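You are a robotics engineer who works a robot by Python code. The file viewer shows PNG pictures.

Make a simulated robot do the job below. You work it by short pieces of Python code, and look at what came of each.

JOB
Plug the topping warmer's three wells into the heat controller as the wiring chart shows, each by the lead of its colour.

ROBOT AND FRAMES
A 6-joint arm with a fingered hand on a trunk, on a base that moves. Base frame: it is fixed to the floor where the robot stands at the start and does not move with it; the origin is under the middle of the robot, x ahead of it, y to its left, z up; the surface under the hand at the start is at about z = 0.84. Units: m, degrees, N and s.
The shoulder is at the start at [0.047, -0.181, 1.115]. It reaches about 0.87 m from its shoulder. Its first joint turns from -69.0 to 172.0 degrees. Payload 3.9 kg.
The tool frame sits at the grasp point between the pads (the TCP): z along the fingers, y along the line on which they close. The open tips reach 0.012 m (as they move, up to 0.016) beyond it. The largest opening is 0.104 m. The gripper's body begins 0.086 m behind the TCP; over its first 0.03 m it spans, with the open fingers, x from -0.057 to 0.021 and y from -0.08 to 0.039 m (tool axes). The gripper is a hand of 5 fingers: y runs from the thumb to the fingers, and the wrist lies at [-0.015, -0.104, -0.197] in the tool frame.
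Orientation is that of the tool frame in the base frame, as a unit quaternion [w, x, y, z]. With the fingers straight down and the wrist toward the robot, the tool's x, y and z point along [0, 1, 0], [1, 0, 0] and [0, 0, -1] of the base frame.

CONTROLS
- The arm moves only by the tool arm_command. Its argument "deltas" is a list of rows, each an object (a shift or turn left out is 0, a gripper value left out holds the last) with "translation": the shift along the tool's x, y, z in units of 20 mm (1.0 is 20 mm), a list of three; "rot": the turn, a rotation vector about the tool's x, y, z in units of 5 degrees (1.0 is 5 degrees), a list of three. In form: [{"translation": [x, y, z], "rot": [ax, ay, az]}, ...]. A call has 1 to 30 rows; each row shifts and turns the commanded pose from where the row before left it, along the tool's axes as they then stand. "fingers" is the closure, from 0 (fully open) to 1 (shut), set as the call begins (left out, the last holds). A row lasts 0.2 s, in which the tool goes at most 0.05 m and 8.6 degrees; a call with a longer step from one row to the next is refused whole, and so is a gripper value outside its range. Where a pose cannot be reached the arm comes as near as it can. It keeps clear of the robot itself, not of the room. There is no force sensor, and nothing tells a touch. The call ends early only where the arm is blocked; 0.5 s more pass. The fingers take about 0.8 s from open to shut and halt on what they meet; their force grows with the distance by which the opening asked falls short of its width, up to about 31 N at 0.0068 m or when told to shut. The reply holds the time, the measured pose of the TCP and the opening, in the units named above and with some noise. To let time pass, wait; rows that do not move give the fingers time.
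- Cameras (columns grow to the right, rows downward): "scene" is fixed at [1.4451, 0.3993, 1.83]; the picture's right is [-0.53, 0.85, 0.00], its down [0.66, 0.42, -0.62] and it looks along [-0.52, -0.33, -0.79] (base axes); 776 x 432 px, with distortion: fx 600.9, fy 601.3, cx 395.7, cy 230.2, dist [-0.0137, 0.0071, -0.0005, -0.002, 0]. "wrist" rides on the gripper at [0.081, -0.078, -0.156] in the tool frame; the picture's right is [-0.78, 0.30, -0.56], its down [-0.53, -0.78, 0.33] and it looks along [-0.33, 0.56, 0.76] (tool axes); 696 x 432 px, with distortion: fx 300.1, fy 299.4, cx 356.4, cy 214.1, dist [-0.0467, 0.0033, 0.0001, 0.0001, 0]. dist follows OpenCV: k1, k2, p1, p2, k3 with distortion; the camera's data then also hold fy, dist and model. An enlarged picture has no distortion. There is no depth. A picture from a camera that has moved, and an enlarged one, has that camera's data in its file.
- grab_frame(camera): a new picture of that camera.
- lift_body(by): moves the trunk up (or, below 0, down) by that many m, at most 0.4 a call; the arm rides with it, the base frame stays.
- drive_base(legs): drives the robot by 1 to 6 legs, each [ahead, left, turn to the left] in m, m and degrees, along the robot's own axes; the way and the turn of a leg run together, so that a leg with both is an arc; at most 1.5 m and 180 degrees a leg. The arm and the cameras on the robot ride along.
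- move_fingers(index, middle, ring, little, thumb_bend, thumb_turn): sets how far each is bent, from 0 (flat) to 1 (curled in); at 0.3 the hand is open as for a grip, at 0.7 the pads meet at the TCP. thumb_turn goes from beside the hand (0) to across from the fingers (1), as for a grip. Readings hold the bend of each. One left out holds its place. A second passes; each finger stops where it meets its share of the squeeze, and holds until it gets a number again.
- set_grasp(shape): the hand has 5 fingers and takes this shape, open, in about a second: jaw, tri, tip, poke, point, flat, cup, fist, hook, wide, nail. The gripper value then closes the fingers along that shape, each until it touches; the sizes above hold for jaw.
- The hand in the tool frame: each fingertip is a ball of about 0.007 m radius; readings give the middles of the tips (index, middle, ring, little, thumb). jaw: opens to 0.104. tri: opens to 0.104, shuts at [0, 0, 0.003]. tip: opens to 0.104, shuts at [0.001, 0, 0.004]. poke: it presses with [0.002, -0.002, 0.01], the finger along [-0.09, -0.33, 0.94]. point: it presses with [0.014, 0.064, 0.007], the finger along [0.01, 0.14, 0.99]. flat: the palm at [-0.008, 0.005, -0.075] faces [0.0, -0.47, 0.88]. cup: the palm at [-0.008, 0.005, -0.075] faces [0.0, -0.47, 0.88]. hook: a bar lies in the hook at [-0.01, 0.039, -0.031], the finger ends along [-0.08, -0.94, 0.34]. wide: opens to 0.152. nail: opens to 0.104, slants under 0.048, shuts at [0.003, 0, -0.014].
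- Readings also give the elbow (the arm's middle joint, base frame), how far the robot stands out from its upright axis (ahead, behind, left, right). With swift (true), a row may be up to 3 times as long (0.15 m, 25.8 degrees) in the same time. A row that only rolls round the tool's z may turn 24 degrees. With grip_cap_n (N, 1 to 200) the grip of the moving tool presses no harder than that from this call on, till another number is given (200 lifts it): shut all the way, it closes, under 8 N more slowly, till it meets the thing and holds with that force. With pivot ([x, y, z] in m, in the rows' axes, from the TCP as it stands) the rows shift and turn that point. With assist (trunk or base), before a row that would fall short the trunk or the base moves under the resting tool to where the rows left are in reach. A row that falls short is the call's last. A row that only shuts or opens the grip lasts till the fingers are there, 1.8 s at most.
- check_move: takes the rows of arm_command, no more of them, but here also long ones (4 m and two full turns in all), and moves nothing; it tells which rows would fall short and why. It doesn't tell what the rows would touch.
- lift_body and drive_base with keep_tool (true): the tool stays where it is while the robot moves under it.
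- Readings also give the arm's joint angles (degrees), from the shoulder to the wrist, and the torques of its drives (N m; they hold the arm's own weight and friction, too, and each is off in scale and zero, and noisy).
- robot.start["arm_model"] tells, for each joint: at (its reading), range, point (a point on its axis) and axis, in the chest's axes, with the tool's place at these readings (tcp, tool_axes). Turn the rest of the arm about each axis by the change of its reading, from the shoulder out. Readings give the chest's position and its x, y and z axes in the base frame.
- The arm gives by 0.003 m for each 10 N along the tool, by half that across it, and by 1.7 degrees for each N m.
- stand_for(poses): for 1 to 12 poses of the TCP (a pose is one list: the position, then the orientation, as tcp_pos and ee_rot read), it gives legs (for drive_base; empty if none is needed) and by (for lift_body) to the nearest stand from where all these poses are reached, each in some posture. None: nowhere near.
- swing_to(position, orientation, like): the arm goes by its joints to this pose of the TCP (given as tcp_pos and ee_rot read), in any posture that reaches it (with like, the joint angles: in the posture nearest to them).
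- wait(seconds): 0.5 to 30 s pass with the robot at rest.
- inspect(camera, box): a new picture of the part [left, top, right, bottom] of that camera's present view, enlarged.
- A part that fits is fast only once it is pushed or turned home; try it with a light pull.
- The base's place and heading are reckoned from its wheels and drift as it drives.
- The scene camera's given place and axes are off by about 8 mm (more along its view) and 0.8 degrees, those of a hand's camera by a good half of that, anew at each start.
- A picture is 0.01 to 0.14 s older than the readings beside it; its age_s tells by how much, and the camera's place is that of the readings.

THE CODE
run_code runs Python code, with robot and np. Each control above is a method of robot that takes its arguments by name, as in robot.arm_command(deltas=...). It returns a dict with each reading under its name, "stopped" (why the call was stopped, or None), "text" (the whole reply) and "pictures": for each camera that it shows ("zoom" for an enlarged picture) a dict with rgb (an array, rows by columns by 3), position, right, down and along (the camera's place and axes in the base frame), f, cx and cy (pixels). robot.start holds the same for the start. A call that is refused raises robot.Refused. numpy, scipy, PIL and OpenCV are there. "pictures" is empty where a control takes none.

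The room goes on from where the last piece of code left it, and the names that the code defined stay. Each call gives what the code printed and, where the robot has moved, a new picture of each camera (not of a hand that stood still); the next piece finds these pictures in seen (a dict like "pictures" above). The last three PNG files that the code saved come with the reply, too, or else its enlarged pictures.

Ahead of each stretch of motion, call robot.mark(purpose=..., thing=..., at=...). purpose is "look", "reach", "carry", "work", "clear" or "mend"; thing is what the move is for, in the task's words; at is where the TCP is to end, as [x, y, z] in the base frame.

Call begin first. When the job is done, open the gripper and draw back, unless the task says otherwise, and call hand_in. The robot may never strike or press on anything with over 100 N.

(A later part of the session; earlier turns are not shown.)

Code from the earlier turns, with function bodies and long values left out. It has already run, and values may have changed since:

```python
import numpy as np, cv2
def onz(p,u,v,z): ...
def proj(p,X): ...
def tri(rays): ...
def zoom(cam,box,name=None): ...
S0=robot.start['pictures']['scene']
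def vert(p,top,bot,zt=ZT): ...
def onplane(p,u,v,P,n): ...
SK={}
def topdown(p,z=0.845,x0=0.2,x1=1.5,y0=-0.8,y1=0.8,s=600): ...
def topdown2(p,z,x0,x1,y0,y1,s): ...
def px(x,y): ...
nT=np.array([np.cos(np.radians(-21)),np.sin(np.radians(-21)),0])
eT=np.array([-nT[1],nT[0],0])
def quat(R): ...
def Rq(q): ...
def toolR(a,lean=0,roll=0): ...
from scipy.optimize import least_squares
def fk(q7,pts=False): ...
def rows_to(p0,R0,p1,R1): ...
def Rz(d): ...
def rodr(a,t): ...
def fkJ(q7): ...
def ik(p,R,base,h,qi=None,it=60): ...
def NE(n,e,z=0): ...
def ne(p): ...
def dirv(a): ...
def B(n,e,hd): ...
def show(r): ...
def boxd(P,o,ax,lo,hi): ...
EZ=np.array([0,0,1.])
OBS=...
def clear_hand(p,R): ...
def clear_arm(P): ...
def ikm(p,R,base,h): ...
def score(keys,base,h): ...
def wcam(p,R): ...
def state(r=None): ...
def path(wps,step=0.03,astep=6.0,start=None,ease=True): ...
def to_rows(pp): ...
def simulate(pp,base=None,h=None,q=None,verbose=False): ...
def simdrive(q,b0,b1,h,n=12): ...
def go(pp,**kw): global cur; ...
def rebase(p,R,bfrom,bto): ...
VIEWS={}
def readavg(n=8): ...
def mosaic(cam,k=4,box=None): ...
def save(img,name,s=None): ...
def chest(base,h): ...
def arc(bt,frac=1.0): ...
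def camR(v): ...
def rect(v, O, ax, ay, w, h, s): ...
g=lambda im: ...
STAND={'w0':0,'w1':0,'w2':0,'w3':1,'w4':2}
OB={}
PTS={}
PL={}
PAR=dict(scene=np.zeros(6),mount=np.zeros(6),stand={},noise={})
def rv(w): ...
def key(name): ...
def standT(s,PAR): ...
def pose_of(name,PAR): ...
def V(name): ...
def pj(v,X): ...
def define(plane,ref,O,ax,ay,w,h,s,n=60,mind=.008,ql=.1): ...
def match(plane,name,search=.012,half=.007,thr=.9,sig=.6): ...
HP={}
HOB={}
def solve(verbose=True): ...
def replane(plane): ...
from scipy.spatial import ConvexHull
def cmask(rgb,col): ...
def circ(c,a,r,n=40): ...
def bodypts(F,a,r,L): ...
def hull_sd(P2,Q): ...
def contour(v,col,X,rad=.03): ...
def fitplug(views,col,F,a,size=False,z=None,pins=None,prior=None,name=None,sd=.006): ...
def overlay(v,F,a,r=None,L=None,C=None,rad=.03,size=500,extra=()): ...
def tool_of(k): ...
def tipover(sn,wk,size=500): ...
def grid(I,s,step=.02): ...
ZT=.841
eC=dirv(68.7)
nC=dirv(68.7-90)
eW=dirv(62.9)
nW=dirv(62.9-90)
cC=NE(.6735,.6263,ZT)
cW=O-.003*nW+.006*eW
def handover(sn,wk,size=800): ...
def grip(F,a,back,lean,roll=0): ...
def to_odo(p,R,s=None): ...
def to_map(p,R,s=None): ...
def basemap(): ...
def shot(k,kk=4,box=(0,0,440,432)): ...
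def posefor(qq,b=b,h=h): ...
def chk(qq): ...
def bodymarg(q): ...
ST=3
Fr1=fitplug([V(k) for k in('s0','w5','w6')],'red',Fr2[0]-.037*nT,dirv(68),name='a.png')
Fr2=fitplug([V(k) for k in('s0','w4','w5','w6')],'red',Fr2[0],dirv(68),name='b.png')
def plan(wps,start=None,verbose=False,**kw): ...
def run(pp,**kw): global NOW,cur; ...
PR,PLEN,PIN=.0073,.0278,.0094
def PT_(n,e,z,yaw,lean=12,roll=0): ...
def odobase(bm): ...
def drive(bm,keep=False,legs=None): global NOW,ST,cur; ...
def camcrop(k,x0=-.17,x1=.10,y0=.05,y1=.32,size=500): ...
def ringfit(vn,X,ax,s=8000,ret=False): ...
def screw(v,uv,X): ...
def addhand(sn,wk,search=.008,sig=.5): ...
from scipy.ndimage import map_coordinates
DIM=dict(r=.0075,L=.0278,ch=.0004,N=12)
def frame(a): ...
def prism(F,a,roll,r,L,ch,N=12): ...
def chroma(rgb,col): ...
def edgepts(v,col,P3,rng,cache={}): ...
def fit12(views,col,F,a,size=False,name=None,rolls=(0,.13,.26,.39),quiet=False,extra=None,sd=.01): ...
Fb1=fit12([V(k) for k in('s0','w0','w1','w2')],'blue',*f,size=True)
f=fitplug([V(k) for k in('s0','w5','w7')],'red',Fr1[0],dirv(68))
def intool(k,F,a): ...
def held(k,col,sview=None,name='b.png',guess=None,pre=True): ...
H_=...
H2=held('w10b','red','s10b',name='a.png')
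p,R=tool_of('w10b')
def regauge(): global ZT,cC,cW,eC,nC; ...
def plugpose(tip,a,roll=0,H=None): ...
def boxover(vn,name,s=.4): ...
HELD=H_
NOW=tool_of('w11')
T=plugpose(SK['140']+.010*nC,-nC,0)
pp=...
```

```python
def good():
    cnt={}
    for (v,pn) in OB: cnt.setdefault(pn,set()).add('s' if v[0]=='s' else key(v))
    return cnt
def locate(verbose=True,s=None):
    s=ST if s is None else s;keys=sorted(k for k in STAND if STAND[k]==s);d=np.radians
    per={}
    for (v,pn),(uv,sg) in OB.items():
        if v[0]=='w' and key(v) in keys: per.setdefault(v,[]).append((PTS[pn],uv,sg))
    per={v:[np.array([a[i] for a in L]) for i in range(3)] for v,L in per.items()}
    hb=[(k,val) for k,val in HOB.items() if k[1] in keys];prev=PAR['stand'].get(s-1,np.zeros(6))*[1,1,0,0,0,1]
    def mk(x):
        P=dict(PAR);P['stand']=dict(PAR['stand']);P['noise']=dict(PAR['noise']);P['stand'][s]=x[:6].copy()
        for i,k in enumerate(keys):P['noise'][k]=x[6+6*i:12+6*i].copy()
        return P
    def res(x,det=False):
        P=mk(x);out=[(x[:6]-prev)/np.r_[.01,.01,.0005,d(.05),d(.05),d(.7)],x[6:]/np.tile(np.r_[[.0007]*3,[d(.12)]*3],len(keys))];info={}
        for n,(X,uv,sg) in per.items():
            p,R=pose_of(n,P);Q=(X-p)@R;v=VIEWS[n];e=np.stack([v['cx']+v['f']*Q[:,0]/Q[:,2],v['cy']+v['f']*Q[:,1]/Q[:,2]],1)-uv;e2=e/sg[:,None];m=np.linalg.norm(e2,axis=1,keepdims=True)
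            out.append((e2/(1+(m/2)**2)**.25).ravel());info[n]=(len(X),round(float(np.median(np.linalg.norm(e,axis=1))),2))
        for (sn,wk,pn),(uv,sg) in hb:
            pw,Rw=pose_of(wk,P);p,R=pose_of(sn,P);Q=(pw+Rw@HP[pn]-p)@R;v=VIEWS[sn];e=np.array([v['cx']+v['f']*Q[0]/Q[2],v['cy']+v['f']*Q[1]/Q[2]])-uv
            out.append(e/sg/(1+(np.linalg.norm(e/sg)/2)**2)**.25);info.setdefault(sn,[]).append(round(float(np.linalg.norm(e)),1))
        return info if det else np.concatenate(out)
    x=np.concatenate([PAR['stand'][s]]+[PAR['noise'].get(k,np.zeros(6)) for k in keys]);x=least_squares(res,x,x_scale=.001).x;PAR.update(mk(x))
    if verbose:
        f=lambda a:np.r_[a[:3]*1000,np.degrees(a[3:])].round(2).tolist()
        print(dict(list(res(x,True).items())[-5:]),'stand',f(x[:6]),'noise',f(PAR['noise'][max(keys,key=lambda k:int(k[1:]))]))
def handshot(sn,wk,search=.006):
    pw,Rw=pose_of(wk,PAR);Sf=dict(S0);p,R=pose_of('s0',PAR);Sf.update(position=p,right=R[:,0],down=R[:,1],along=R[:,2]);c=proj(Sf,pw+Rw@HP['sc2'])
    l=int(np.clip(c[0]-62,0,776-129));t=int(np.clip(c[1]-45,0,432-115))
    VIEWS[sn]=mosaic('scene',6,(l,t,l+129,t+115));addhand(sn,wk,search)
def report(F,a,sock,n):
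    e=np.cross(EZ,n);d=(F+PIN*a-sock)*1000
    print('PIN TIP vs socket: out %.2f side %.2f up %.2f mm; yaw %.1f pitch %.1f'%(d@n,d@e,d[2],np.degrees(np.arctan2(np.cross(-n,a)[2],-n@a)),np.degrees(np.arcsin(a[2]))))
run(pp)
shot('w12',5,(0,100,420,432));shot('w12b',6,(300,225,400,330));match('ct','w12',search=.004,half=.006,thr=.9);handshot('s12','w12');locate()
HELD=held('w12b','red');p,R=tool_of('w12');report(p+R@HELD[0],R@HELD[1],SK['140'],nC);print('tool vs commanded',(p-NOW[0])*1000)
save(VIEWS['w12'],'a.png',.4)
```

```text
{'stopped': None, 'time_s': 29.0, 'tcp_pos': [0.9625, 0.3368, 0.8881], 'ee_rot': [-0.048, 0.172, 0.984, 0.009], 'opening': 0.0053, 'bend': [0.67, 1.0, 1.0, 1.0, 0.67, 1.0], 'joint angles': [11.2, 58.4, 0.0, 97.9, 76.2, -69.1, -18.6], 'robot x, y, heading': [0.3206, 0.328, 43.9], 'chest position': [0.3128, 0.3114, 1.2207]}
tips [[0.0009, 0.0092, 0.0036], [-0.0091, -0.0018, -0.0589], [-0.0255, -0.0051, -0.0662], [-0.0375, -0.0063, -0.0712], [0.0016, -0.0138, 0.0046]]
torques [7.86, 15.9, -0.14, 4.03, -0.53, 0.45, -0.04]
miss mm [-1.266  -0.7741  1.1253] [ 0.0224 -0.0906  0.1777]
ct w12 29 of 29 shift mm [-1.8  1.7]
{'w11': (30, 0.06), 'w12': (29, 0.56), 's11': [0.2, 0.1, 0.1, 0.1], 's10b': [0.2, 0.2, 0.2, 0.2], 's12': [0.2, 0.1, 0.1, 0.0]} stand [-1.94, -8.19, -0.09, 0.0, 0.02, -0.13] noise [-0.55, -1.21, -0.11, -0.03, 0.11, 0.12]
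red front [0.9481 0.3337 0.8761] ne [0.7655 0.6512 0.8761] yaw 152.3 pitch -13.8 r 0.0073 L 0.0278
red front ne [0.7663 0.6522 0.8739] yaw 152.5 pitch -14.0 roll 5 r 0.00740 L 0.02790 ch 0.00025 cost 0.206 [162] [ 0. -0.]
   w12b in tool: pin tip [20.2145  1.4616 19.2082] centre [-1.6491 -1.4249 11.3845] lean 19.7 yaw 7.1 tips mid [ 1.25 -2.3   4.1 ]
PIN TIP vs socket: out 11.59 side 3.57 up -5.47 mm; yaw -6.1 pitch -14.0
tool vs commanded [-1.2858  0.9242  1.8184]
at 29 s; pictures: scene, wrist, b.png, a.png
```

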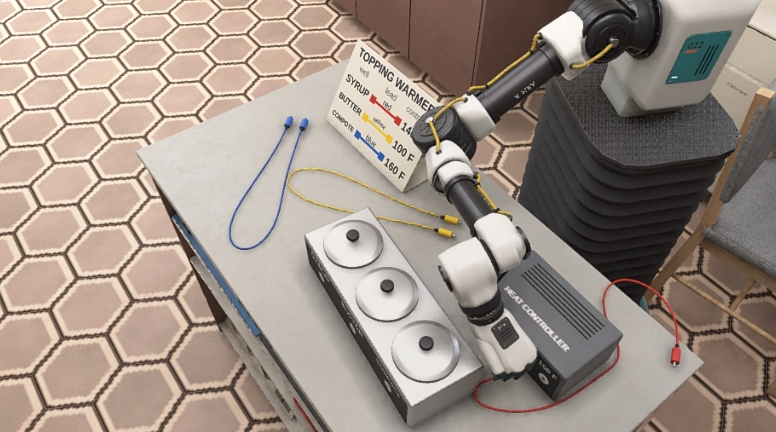

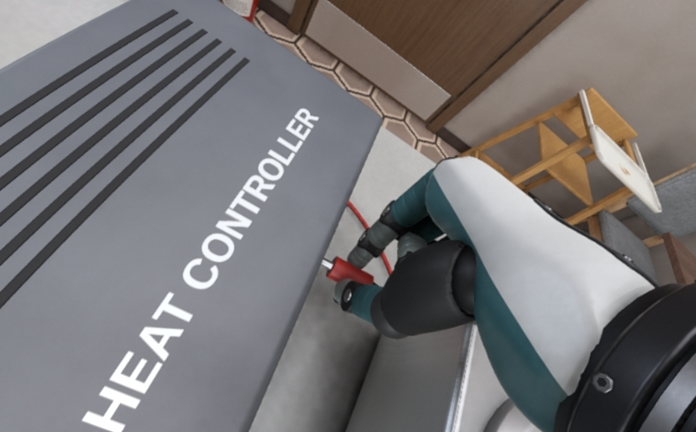

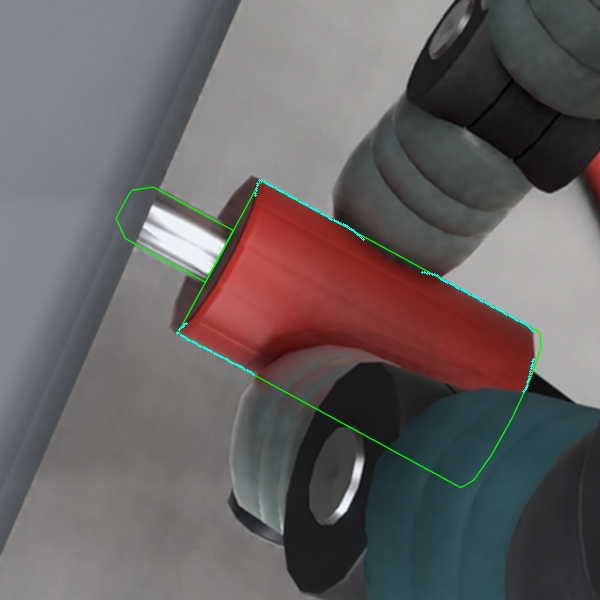

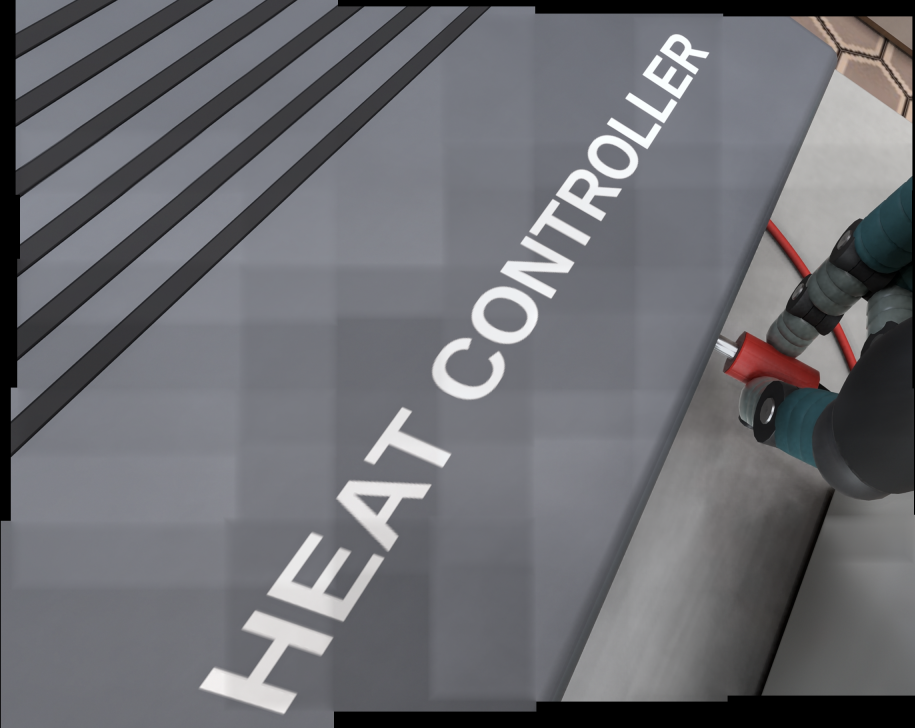

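```python
def edgepts(v,col,P3,rng):
    P=pj(v,P3);Hh=P[ConvexHull(P).vertices];c=Hh.mean(0);x0,y0=np.maximum(Hh.min(0).astype(int)-40,0);x1,y1=Hh.max(0).astype(int)+40
    I=cv2.GaussianBlur(v['rgb'][y0:y1,x0:x1].astype(np.float32),(0,0),.8);C=chroma(I,col);S=C/(I.max(2)+8);ts=np.arange(-rng-5,rng+5.01,.25);out=[]
    for A,B_ in zip(Hh,np.roll(Hh,-1,0)):
        l=np.linalg.norm(B_-A)
        if l<1.5:continue
        n=np.array([(B_-A)[1],-(B_-A)[0]])/l;n*=np.sign(n@(A-c))
        for s in (np.arange(int(l/2)+1)+.5)/(int(l/2)+1):
            p=A+(B_-A)*s;Q=p+ts[:,None]*n-[x0,y0];pr=map_coordinates(C,[Q[:,1],Q[:,0]],order=1,mode='nearest');sa=map_coordinates(S,[Q[:,1],Q[:,0]],order=1,mode='nearest')
            d=-(pr[4:]-pr[:-4]);ds=-(sa[4:]-sa[:-4]);tt=ts[2:-2];ok=np.abs(tt)<=rng;i=np.argmax(np.where(ok,ds,-1e9))
            if not(ok[i-1] and ok[i+1]):continue
            si=sa[i+2-12:i+2-8].mean();so=sa[i+2+8:i+2+12].mean()
            if si<.24 or so>.2 or si-so<.17:continue
            near=np.abs(tt-tt[i])<1.6;i=np.argmax(np.where(near,d,-1e9))
            if d[i]<=0:continue
            w=np.maximum(d-.4*d[i],0)*(np.abs(tt-tt[i])<2.5);out.append(p+n*(w@tt)/w.sum())
    return np.array(out).reshape(-1,2)
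def fit12(views,col,F,a,size=False,name=None,rolls=(0,.13,.26,.39),quiet=False,extra=None,sd=.01,sched=((16,5.),(7,2.),(4,1.),(3,.5))):
    F=np.array(F,float);best=None
    def un(x): return x[:3],np.array([np.cos(x[3])*np.cos(x[4]),np.sin(x[3])*np.cos(x[4]),np.sin(x[4])]),x[5],x[6],x[7],x[8]
    for ro in rolls:
        x=np.r_[F,np.arctan2(a[1],a[0]),np.arcsin(a[2]),ro,DIM['r'],DIM['L'],DIM['ch'],np.zeros(2*len(views))];x00=x.copy()
        for rng,c in sched:
            E=[edgepts(v,col,prism(*un(x),DIM['N']),rng) for v in views]
            def res(x):
                P3=prism(*un(x),DIM['N']);out=[]
                for i,(v,e) in enumerate(zip(views,E)):
                    if len(e)==0:continue
                    off=x[9+2*i:11+2*i];e=hull_sd(pj(v,P3)+off,e);out.append(np.sign(e)*np.sqrt(c*c*np.log1p((e/c)**2))/max(.6,c*.6))
                out.append(x[9:]/.35);out.append((x[:3]-F)/sd);out.append((x[3:5]-x00[3:5])/.2);out.append((x[6:9]-[DIM['r'],DIM['L'],DIM['ch']])/(.001 if size else 1e-6))
                if extra: out.append(extra(*un(x)[:2]))
                return np.concatenate(out)
            sol=least_squares(res,x,x_scale=[.001]*3+[.03,.03,.1,.001,.001,.001]+[1]*(2*len(views)),max_nfev=25);x=sol.x
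        n=sum(map(len,E));sc=(sol.cost+20)/max(n,1)
        if best is None or sc<best[0]:best=(sc,x,E)
    sc,x,E=best;F_,a_,ro,r,L,ch=un(x)
    if not quiet:print(col,'front ne',ne(F_),'yaw %.1f pitch %.1f roll %.0f r %.5f L %.5f cost %.3f'%(np.degrees(x[3]),np.degrees(x[4]),np.degrees(ro)%30,r,L,sc),[len(e) for e in E],np.round(x[9:],1))
    if name:
        ims=[]
        for v,e in zip(views,E):
            X=F_-a_*.008;c=pj(v,X)[0];s=300/(.026*v['f']/((X-v['position'])@v['along']));M=np.array([[s,0,300-s*c[0]],[0,s,300-s*c[1]]]);I=cv2.warpAffine(v['rgb'],M,(600,600),flags=cv2.INTER_CUBIC)
            T=lambda P:np.round((P@M[:,:2].T+M[:,2])*16).astype(np.int32)
            for P in(prism(F_,a_,ro,r,L,ch,DIM['N']),np.vstack([circ(F_,a_,.0025),circ(F_+a_*(PIN-.0015),a_,.0025),circ(F_+a_*PIN,a_,.0014)])):
                P=pj(v,P);cv2.polylines(I,[T(P[ConvexHull(P).vertices])],True,(0,255,0),1,cv2.LINE_AA,4)
            for q_ in T(e)//16: cv2.circle(I,(int(q_[0]),int(q_[1])),1,(0,255,255),-1)
            ims.append(I)
        save(np.hstack(ims),name)
    return F_,a_
def held(k,col,sview=None,name='b.png',guess=None,pre=False):
    p,R=tool_of(k);Ft,at=guess or HELD;f=(p+R@Ft,R@at)
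    if pre:f=fitplug([V(k)],col,*f,sd=.003)
    F,a=fit12([V(k)]+([V(sview)] if sview else []),col,*f,name=name);return intool(k,F,a)
HELD=H_
for k in('w10b','w11b','w12'):held(k,'red',name=None)
HELD=held('w12b','red');p,R=tool_of('w12');report(p+R@HELD[0],R@HELD[1],SK['140'],nC)
```

```text
red front ne [0.8395 0.751  0.9188] yaw 107.1 pitch 7.1 roll 17 r 0.00740 L 0.02790 cost 0.256 [234] [ 0. -0.]
   w10b in tool: pin tip [23.5482 -2.0044 11.6362] centre [ 0.2273 -1.7683  9.7283] lean 4.7 yaw -0.6 tips mid [ 1.95 -2.85  3.4 ]
red front ne [0.8351 0.7196 0.9423] yaw 155.7 pitch 6.2 roll 26 r 0.00740 L 0.02790 cost 0.244 [224] [-0. -0.]
   w11b in tool: pin tip [24.0993 -1.5449 12.2892] centre [ 0.8237 -2.1358  9.9528] lean 5.7 yaw 1.4 tips mid [ 1.6  -2.35  4.1 ]
red front ne [0.7641 0.6498 0.879 ] yaw 158.9 pitch -1.0 roll 19 r 0.00740 L 0.02790 cost 0.301 [143] [-0.  0.]
   w12 in tool: pin tip [23.4422 -1.8167 12.1601] centre [ 0.1999 -2.1794  9.4724] lean 6.6 yaw 0.9 tips mid [ 1.25 -2.3   4.1 ]
red front ne [0.7644 0.6501 0.8787] yaw 158.9 pitch -1.1 roll 18 r 0.00740 L 0.02790 cost 0.230 [161] [ 0. -0.]
   w12b in tool: pin tip [23.1496 -1.6077 12.613 ] centre [-0.0876 -1.9738  9.8823] lean 6.7 yaw 0.9 tips mid [ 1.25 -2.3   4.1 ]
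PIN TIP vs socket: out 9.38 side 0.45 up 1.38 mm; yaw 0.3 pitch -1.1
at 29 s; pictures: b.png
```

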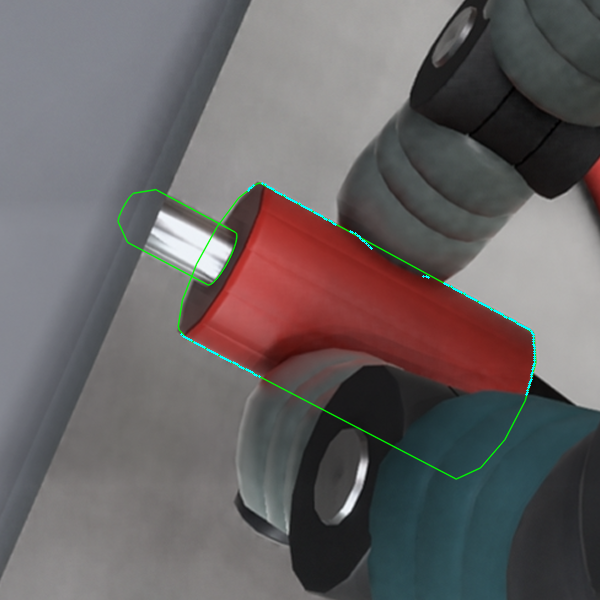

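```python
HELD=(HELD[0]+[.0002,-.0001,-.0002],HELD[1])
def pinmove(k,sock,n,out,step=.004,side=0,up=0,**kw):
    # shift so that the pin tip goes to 'out' in front of the socket; lateral errors are taken out first
    p,R=tool_of(k);tip=p+R@(HELD[0]+PIN*HELD[1]);d=sock+out*n+side*np.cross(EZ,n)+up*EZ-tip;ax=n*(d@n);lat=d-ax;m=max(int(np.ceil(abs(d@n)/step)),1)
    pp=[(p,R)]+[(p+lat*min(1,2*(i+1)/m)+ax*(i+1)/m,R) for i in range(m)];print('move mm',d*1000);run(pp,**kw)
def measure(k,col,sock,n,plane='ct',box=(0,100,420,432),fit=True,sc=True):
    global HELD
    shot(k,5,box);shot(k+'b',6,(300,225,400,330))
    for pl in plane.split(): match(pl,k,search=.004,half=.006,thr=.9)
    if sc: handshot('s'+k[1:],k)
    locate();p,R=tool_of(k);print('tool vs commanded',(p-NOW[0])*1000);print('if unmoved in hand:');report(p+R@HELD[0],R@HELD[1],sock,n)
    if fit:
        try:
            H=held(k+'b',col);report(p+R@H[0],R@H[1],sock,n);return H
        except Exception as ex: print('fit failed',ex)
robot.mark(purpose='work',thing='red lead plug into 140 F',at=[float(x) for x in SK['140']+.015*nC])
pinmove('w12',SK['140'],nC,.002)
H=measure('w13','red',SK['140'],nC)
```

```text
move mm [-6.8282  2.3035 -1.6014]
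{'stopped': None, 'time_s': 30.1, 'tcp_pos': [0.9557, 0.3384, 0.8866], 'ee_rot': [-0.047, 0.172, 0.984, 0.008], 'opening': 0.0046, 'bend': [0.67, 1.0, 1.0, 1.0, 0.68, 1.0], 'joint angles': [9.5, 59.1, 0.0, 99.7, 76.2, -67.8, -17.3], 'robot x, y, heading': [0.3206, 0.328, 43.9], 'chest position': [0.3127, 0.3113, 1.2207]}
tips [[0.0009, 0.0092, 0.0036], [-0.0091, -0.0018, -0.0589], [-0.0255, -0.0051, -0.0662], [-0.0375, -0.0063, -0.0712], [0.0006, -0.0143, 0.0036]]
torques [6.27, 17.79, -0.54, 4.85, -0.58, 0.55, 0.03]
miss mm [-0.3766 -1.6921 -0.5254] [-0.0783 -0.1002  0.221 ]
ct w13 28 of 28 shift mm [0.7 2.1]
{'w13': (28, 0.67), 's11': [0.3, 0.1, 0.1, 0.1], 's10b': [0.1, 0.2, 0.1, 0.2], 's12': [0.2, 0.1, 0.2, 0.0], 's13': [0.2, 0.2, 0.2, 0.1]} stand [-2.58, -7.98, -0.37, 0.01, 0.02, -0.22] noise [-1.81, -0.19, 0.23, -0.01, 0.07, 0.17]
tool vs commanded [-0.1278 -0.9684 -0.5129]
if unmoved in hand:
PIN TIP vs socket: out 2.24 side -0.94 up -0.53 mm; yaw 0.3 pitch -1.2
red front ne [0.758  0.648  0.8761] yaw 162.1 pitch -1.7 roll 19 r 0.00740 L 0.02790 cost 0.252 [124] [-0. -0.]
   w13b in tool: pin tip [22.6125 -2.9743 12.7605] centre [-0.5818 -2.0218  9.8141] lean 7.2 yaw -2.3 tips mid [ 0.75 -2.55  3.6 ]
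PIN TIP vs socket: out 2.97 side -2.19 up -0.95 mm; yaw 3.5 pitch -1.7
at 30 s; pictures: scene, wrist, b.png
```

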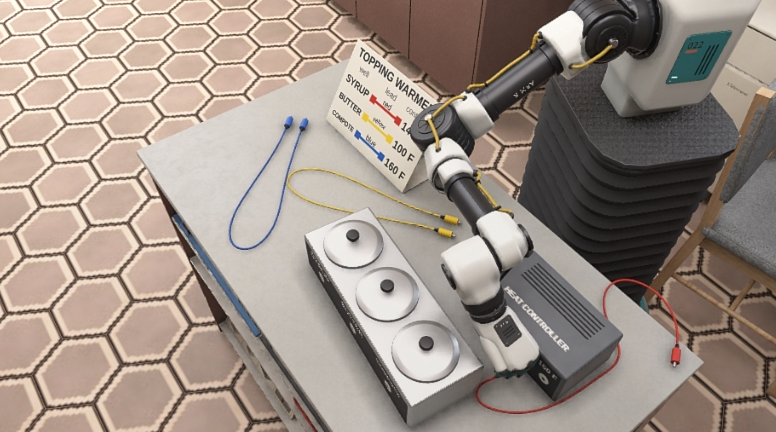

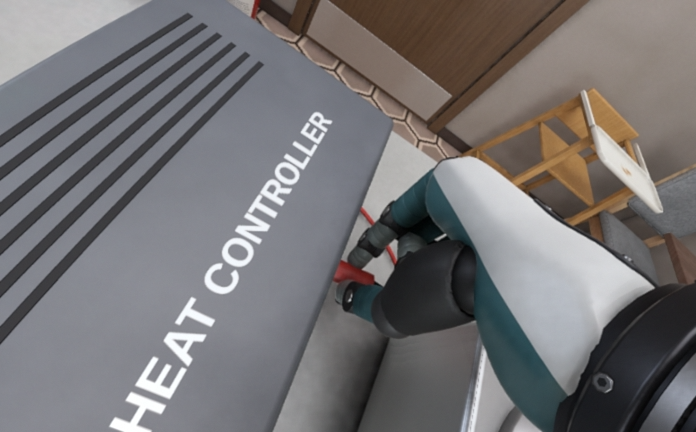

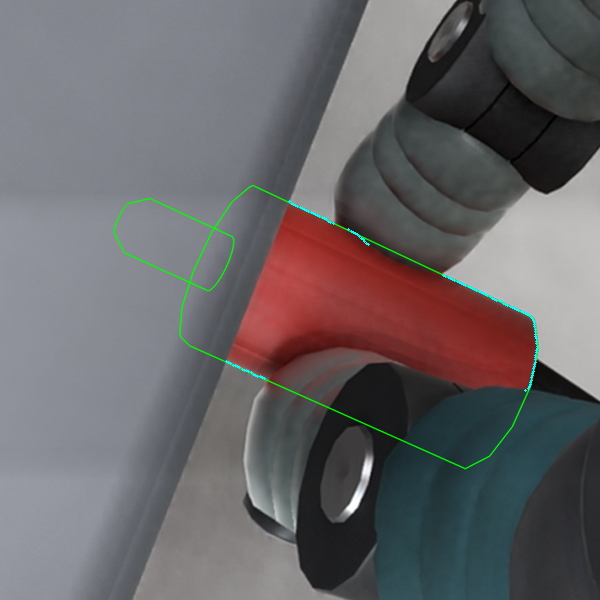

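```python
HELD=(.7*H[0]+.3*HELD[0],.7*H[1]+.3*HELD[1])
pinmove('w13',SK['140'],nC,-.002,step=.0015)
H=measure('w14','red',SK['140'],nC)
save(np.hstack([camcrop(k) for k in('w12b','w13b','w14b')]),'a.png')
```

```text
move mm [-3.7612  3.4238  0.8265]
{'stopped': None, 'time_s': 31.7, 'tcp_pos': [0.9519, 0.3422, 0.8883], 'ee_rot': [-0.048, 0.172, 0.984, 0.008], 'opening': 0.0046, 'bend': [0.67, 1.0, 1.0, 1.0, 0.68, 1.0], 'joint angles': [9.1, 59.0, 0.0, 100.8, 75.7, -67.7, -16.2], 'robot x, y, heading': [0.3206, 0.328, 43.9], 'chest position': [0.3131, 0.3114, 1.2207]}
tips [[0.0009, 0.0092, 0.0036], [-0.0091, -0.0018, -0.0589], [-0.0255, -0.0051, -0.0662], [-0.0375, -0.0063, -0.0712], [0.0006, -0.0143, 0.0036]]
torques [6.71, 15.56, -0.52, 5.18, -0.12, 0.15, 0.02]
miss mm [-0.8524 -0.2084  0.5889] [-0.0121  0.0575  0.158 ]
ct w14 27 of 27 shift mm [-0.6  0.7]
{'s11': [0.3, 0.1, 0.1, 0.1], 's10b': [0.1, 0.2, 0.1, 0.2], 's12': [0.2, 0.1, 0.2, 0.0], 's13': [0.2, 0.2, 0.2, 0.1], 's14': [0.1, 0.2, 0.1, 0.2]} stand [-2.75, -7.82, -0.37, 0.03, 0.02, -0.24] noise [-0.5, -0.51, -0.14, 0.08, 0.05, 0.12]
tool vs commanded [ 0.1187 -0.3539  0.2132]
if unmoved in hand:
PIN TIP vs socket: out -1.77 side -0.27 up 0.22 mm; yaw 2.5 pitch -1.5
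red front ne [0.7553 0.6501 0.8743] yaw 164.4 pitch -0.7 roll 18 r 0.00740 L 0.02790 cost 0.592 [96] [-0.  0.]
   w14b in tool: pin tip [20.3815 -2.7996 15.4474] centre [-2.8033 -0.9064 12.9094] lean 6.2 yaw -4.6 tips mid [ 0.75 -2.55  3.6 ]
PIN TIP vs socket: out 0.41 side -0.43 up -2.79 mm; yaw 5.8 pitch -0.7
at 32 s; pictures: scene, wrist, b.png, a.png
```

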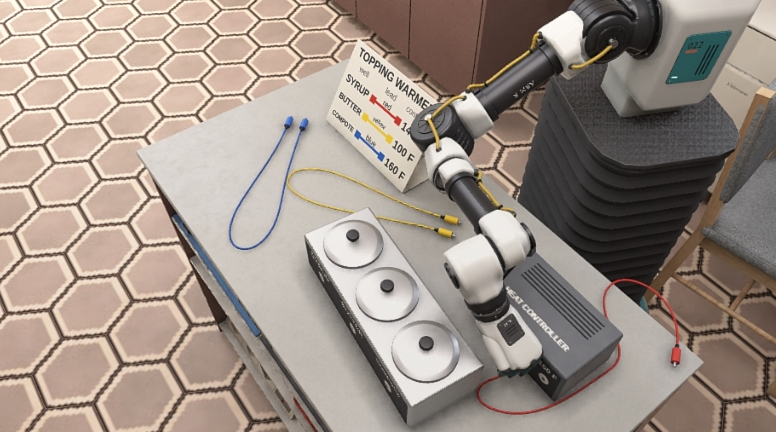

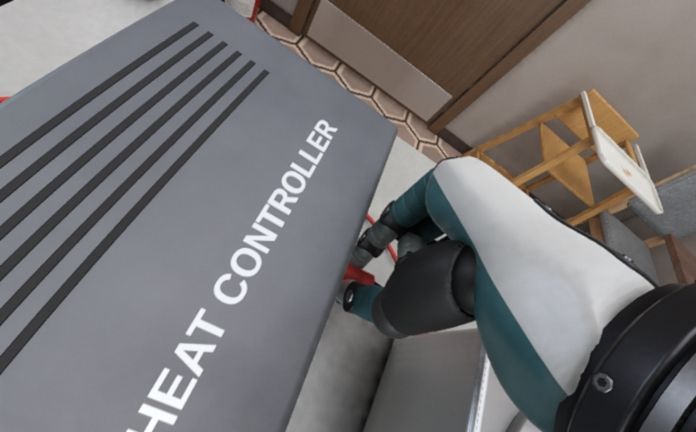

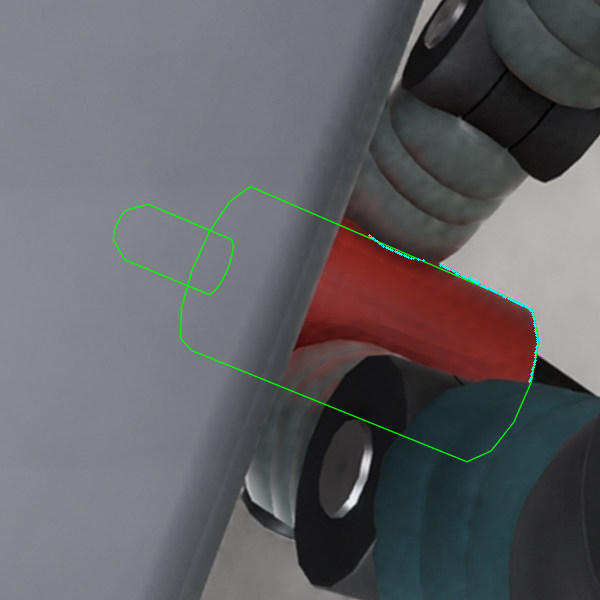

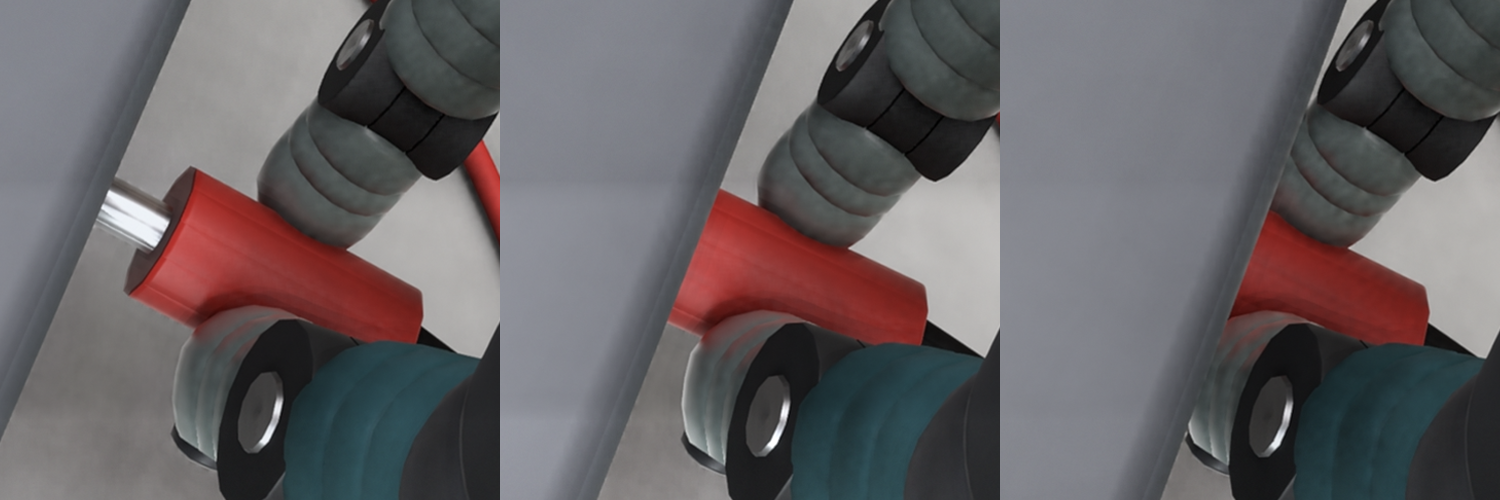

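```python
pinmove('w14',SK['140'],nC,-.0105,step=.002)
H=measure('w15','red',SK['140'],nC,fit=False)
save(np.hstack([camcrop(k) for k in('w14b','w15b')]),'a.png');save(VIEWS['s15'],'b.png')
```

```text
move mm [-8.0348  3.4332 -0.222 ]
{'stopped': None, 'time_s': 33.3, 'tcp_pos': [0.9441, 0.3448, 0.8891], 'ee_rot': [-0.047, 0.172, 0.984, 0.007], 'opening': 0.0, 'bend': [0.71, 0.95, 0.97, 0.98, 0.7, 1.0], 'joint angles': [7.8, 59.5, 0.0, 102.7, 75.3, -66.9, -14.7], 'robot x, y, heading': [0.3206, 0.328, 43.9], 'chest position': [0.313, 0.3113, 1.2207]}
tips [[0.0062, 0.0025, 0.003], [-0.0092, -0.0044, -0.0505], [-0.0249, -0.0071, -0.0581], [-0.0359, -0.0083, -0.0638], [-0.0022, -0.0041, 0.002]]
torques [6.09, 14.01, -0.47, 4.78, -0.16, 0.31, 0.04]
miss mm [-0.8755 -0.5168  1.4139] [-0.1492 -0.0493  0.1723]
ct w15 27 of 27 shift mm [-0.3  1.2]
{'s10b': [0.1, 0.2, 0.1, 0.2], 's12': [0.2, 0.1, 0.2, 0.1], 's13': [0.2, 0.2, 0.2, 0.1], 's14': [0.1, 0.1, 0.1, 0.2], 's15': [0.2, 0.1, 0.2, 0.2]} stand [-2.91, -7.71, -0.4, 0.04, 0.03, -0.24] noise [-0.64, -0.42, -0.05, 0.13, -0.05, 0.05]
tool vs commanded [-0.7062  0.3084 -0.1229]
if unmoved in hand:
PIN TIP vs socket: out -11.28 side 0.00 up -0.09 mm; yaw 2.6 pitch -1.4
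at 34 s; pictures: scene, wrist, a.png, b.png
```

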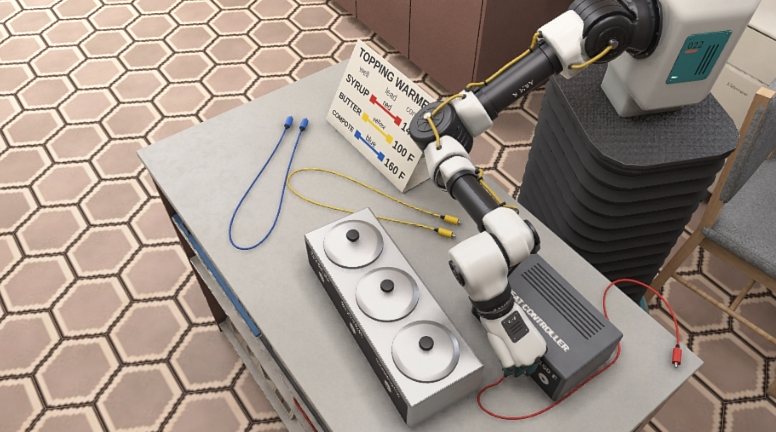

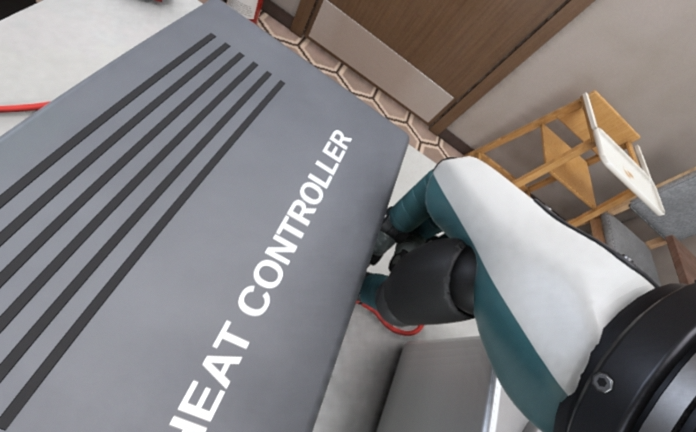

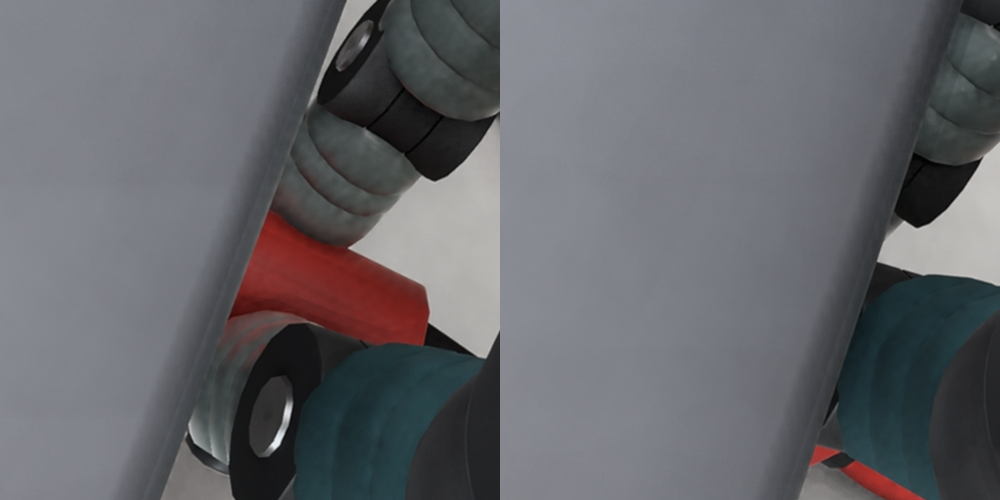

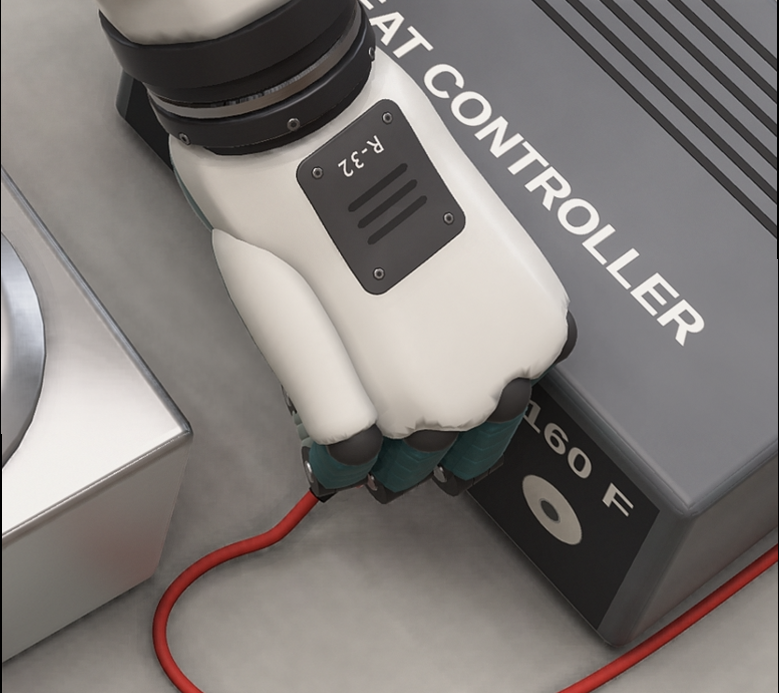

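```python
robot.mark(purpose='mend',thing='red lead plug',at=[float(x) for x in SK['140']+.035*nC+[0,0,.03]])
NOW=tool_of('w15')
pp=plan([(NOW[0]+.024*nC+.008*eC+[0,0,.03],NOW[1],.015)])
run(pp,fingers=.7)
cur=robot.set_grasp(shape='nail');show(cur)
shot('w16',5,(100,100,440,432));match('ct','w16',search=.004,half=.006,thr=.9);VIEWS['s16']=mosaic('scene',6,(450,290,590,432));addhand('s16','w16');locate()
save(VIEWS['w16'],'a.png',.5);save(VIEWS['s16'],'b.png')
```

```text
rows 3 err,marg,arm,hand,dq [0, 41, (0.032, 'sign', 0), (0.0017, 'ctrl', 0, 0), 3] end q [ 17.  58.  96.  76. -74. -19.]
check: every row is in reach
{'stopped': None, 'time_s': 34.6, 'tcp_pos': [0.9689, 0.3448, 0.9165], 'ee_rot': [-0.048, 0.171, 0.984, 0.008], 'opening': 0.0292, 'bend': [0.57, 0.93, 0.95, 0.96, 0.59, 1.0], 'joint angles': [15.8, 58.0, 0.0, 97.9, 76.0, -73.5, -17.1], 'robot x, y, heading': [0.3206, 0.328, 43.9], 'chest position': [0.313, 0.3117, 1.2207]}
tips [[-0.001, 0.0222, 0.0038], [-0.0084, -0.0042, -0.0474], [-0.0246, -0.0072, -0.0559], [-0.0359, -0.0082, -0.0625], [0.0002, -0.0229, 0.0031]]
torques [7.26, 16.26, -0.44, 5.25, -0.56, 0.45, -0.02]
miss mm [-0.7877  0.4635 -1.0968] [-0.0521 -0.0135  0.2086]
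{'stopped': None, 'time_s': 35.5, 'tcp_pos': [0.9687, 0.3448, 0.9165], 'ee_rot': [-0.048, 0.172, 0.984, 0.009], 'opening': 0.1033, 'bend': [0.31, 0.93, 0.95, 0.96, 0.3, 0.97], 'joint angles': [15.7, 58.0, 0.0, 98.0, 76.0, -73.4, -17.1], 'robot x, y, heading': [0.3206, 0.328, 43.9], 'chest position': [0.3129, 0.3115, 1.2207]}
tips [[0.0005, 0.0577, 0.0018], [-0.0084, -0.0042, -0.0474], [-0.0246, -0.0072, -0.0559], [-0.0364, -0.0089, -0.063], [-0.0002, -0.0592, 0.0018]]
ct w16 27 of 27 shift mm [ 0.1 -0.1]
{'s12': [0.2, 0.1, 0.2, 0.1], 's13': [0.3, 0.2, 0.2, 0.1], 's14': [0.1, 0.1, 0.1, 0.2], 's15': [0.2, 0.1, 0.2, 0.2], 's16': [0.1, 0.2, 0.1]} stand [-2.93, -7.69, -0.49, 0.04, 0.02, -0.27] noise [-0.41, 0.13, 0.54, -0.07, 0.09, 0.09]
at 36 s; pictures: scene, wrist, a.png, b.png
```

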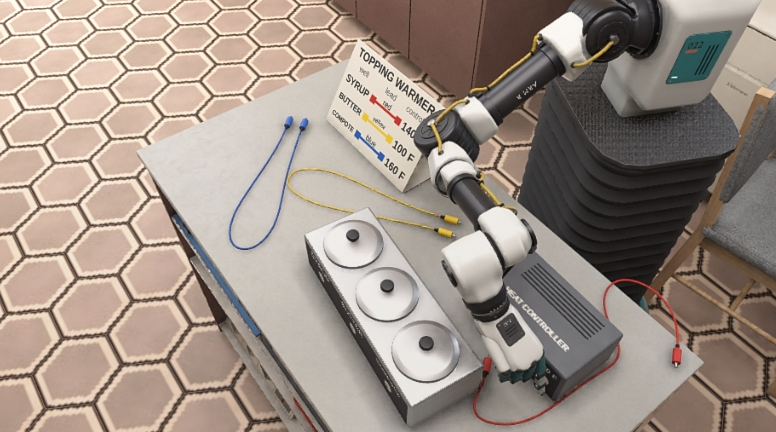

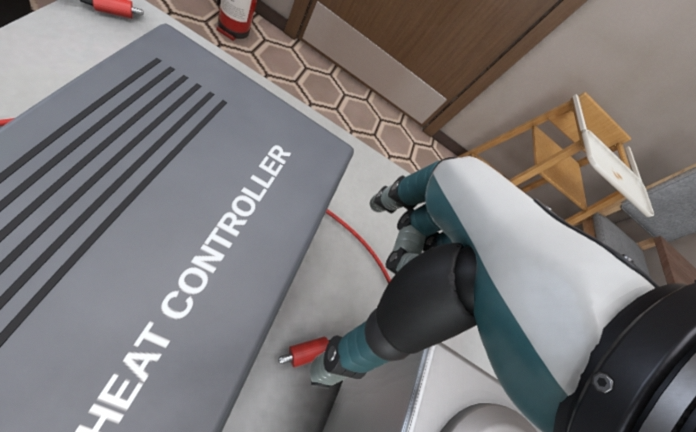

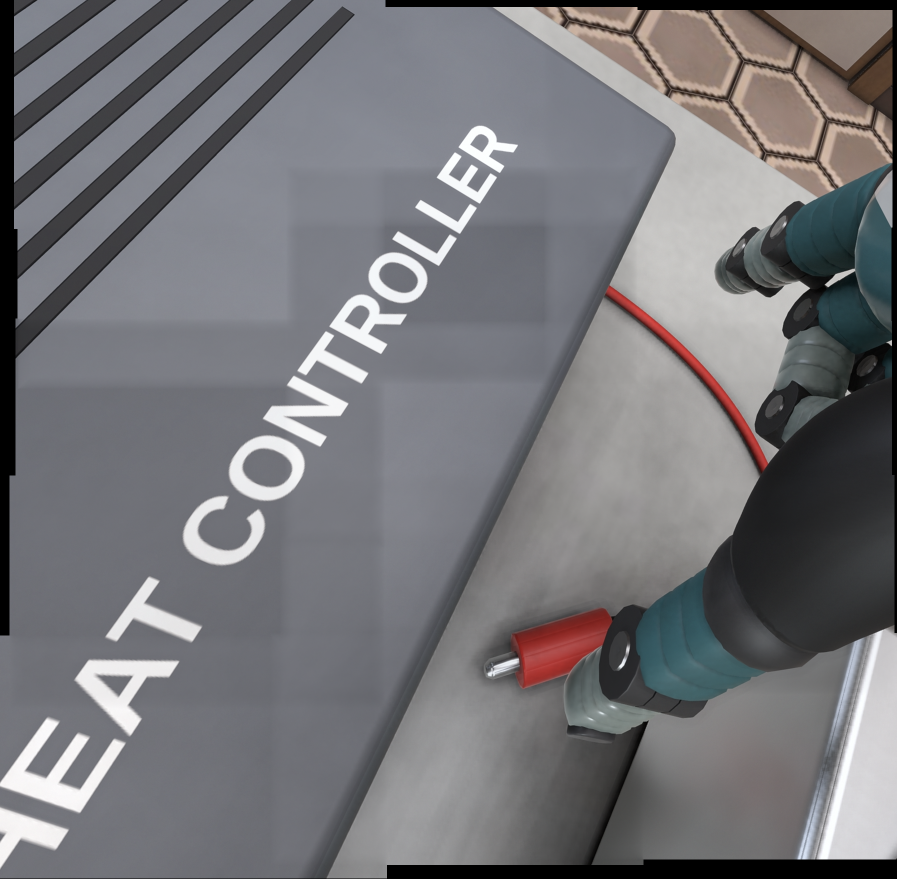

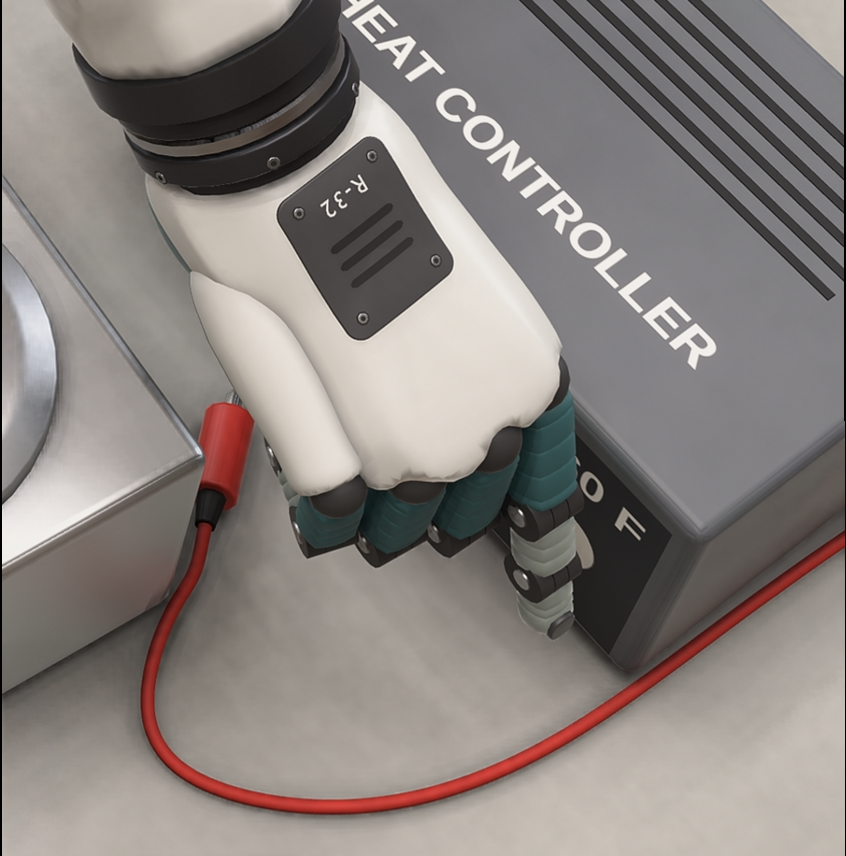

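```python
ZP=ZT+.0072
def findplug(vn,col,pin_uv,tail_uv,views=None,name='b.png',onTable=True):
    v=V(vn);A=onz(v,*pin_uv,ZP);B_=onz(v,*tail_uv,ZP);a=(A-B_)/np.linalg.norm(A-B_);F=A-a*PIN;vs=[V(k) for k in (views or [vn])]
    f=fitplug(vs,col,F,a,z=ZP if onTable else None)
    return fit12(vs,col,*f,name=name,extra=(lambda F,a:[(F[2]-ZP)/.001,a[2]/.03]) if onTable and len(vs)==1 else None)
Fr=findplug('s16','red',(238,392),(212,500),['s16','w16'])
yaw=np.degrees(np.arctan2(Fr[1][1],Fr[1][0]))%360
for dy in(0,-10):
  for lean in(0,5,10,15):
    for roll in(-10,0):
        G=grip(Fr[0],dirv(yaw+dy),.015,lean,roll);b_=ikm(*G,basemap(),state()[3]);print(dy,lean,roll,clear_hand(*G),None if b_ is None else (np.round(b_[0]),clear_arm(b_[3])))
```

```text
red front [0.9494 0.2876 0.8456] ne [0.7832 0.6087 0.8456] yaw -164.6 pitch -1.1 r 0.0073 L 0.0278
red front ne [0.7832 0.6086 0.8444] yaw -164.5 pitch -6.5 roll 8 r 0.00740 L 0.02790 cost 0.155 [103, 183] [ 0.1  0.2 -0.   0. ]
0 0 -10 [(0.0055, 'warmer', 13), (0.0072, 'ctrl', 3)] (array([ 25.,  47.,   0.,  81.,  70., -95., -64.]), (0.055, 'knobs'))
0 0 0 [(-0.0035, 'warmer', 13), (0.0024, 'lids', 14)] (array([ 23.,  52.,   0.,  77.,  84., -89., -69.]), (0.034, 'knobs'))
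0 5 -10 [(0.0008, 'warmer', 13), (0.0084, 'table', 1)] (array([  30.,   45.,    0.,   75.,   68., -100.,  -64.]), (0.049, 'knobs'))
0 5 0 [(-0.0082, 'warmer', 13), (-0.0023, 'lids', 14)] (array([ 29.,  49.,   0.,  70.,  81., -96., -69.]), (0.032, 'knobs'))
0 10 -10 [(-0.004, 'warmer', 13), (0.0067, 'lids', 16)] (array([  35.,   42.,    0.,   67.,   65., -105.,  -65.]), (0.045, 'knobs'))
0 10 0 [(-0.0129, 'warmer', 13), (-0.0023, 'lids', 14)] (array([  35.,   46.,    0.,   62.,   77., -102.,  -70.]), (0.028, 'knobs'))
0 15 -10 [(-0.0088, 'warmer', 13), (0.0028, 'lids', 16)] (array([  42.,   40.,    0.,   58.,   61., -109.,  -67.]), (0.042, 'knobs'))
0 15 0 [(-0.0176, 'warmer', 13), (-0.0041, 'lids', 16)] (array([  42.,   43.,    0.,   52.,   71., -107.,  -72.]), (0.023, 'knobs'))
-10 0 -10 [(-0.0006, 'warmer', 9), (0.0083, 'table', 1)] (array([ 21.,  50.,   0.,  85.,  71., -89., -53.]), (0.057, 'knobs'))
-10 0 0 [(-0.0057, 'warmer', 9), (0.0001, 'lids', 14)] (array([ 16.,  56.,   0.,  83.,  86., -79., -58.]), (0.037, 'knobs'))
-10 5 -10 [(-0.0022, 'warmer', 9), (0.0048, 'lids', 14)] (array([ 26.,  47.,   0.,  79.,  70., -94., -54.]), (0.05, 'knobs'))
-10 5 0 [(-0.0091, 'warmer', 9), (-0.0065, 'lids', 14)] (array([ 22.,  52.,   0.,  77.,  84., -87., -59.]), (0.032, 'knobs'))
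-10 10 -10 [(-0.0035, 'warmer', 13), (0.0026, 'lids', 14)] (array([ 31.,  45.,   0.,  72.,  69., -99., -55.]), (0.044, 'knobs'))
-10 10 0 [(-0.0106, 'warmer', 13), (-0.0102, 'lids', 14)] (array([ 28.,  49.,   0.,  69.,  82., -93., -59.]), (0.028, 'knobs'))
-10 15 -10 [(-0.0089, 'warmer', 13), (0.0028, 'lids', 16)] (array([  37.,   43.,    0.,   64.,   66., -104.,  -56.]), (0.038, 'knobs'))
-10 15 0 [(-0.0159, 'warmer', 13), (-0.0101, 'lids', 14)] (array([ 35.,  47.,   0.,  61.,  79., -99., -61.]), (0.023, 'knobs'))
at 36 s; pictures: b.png
```

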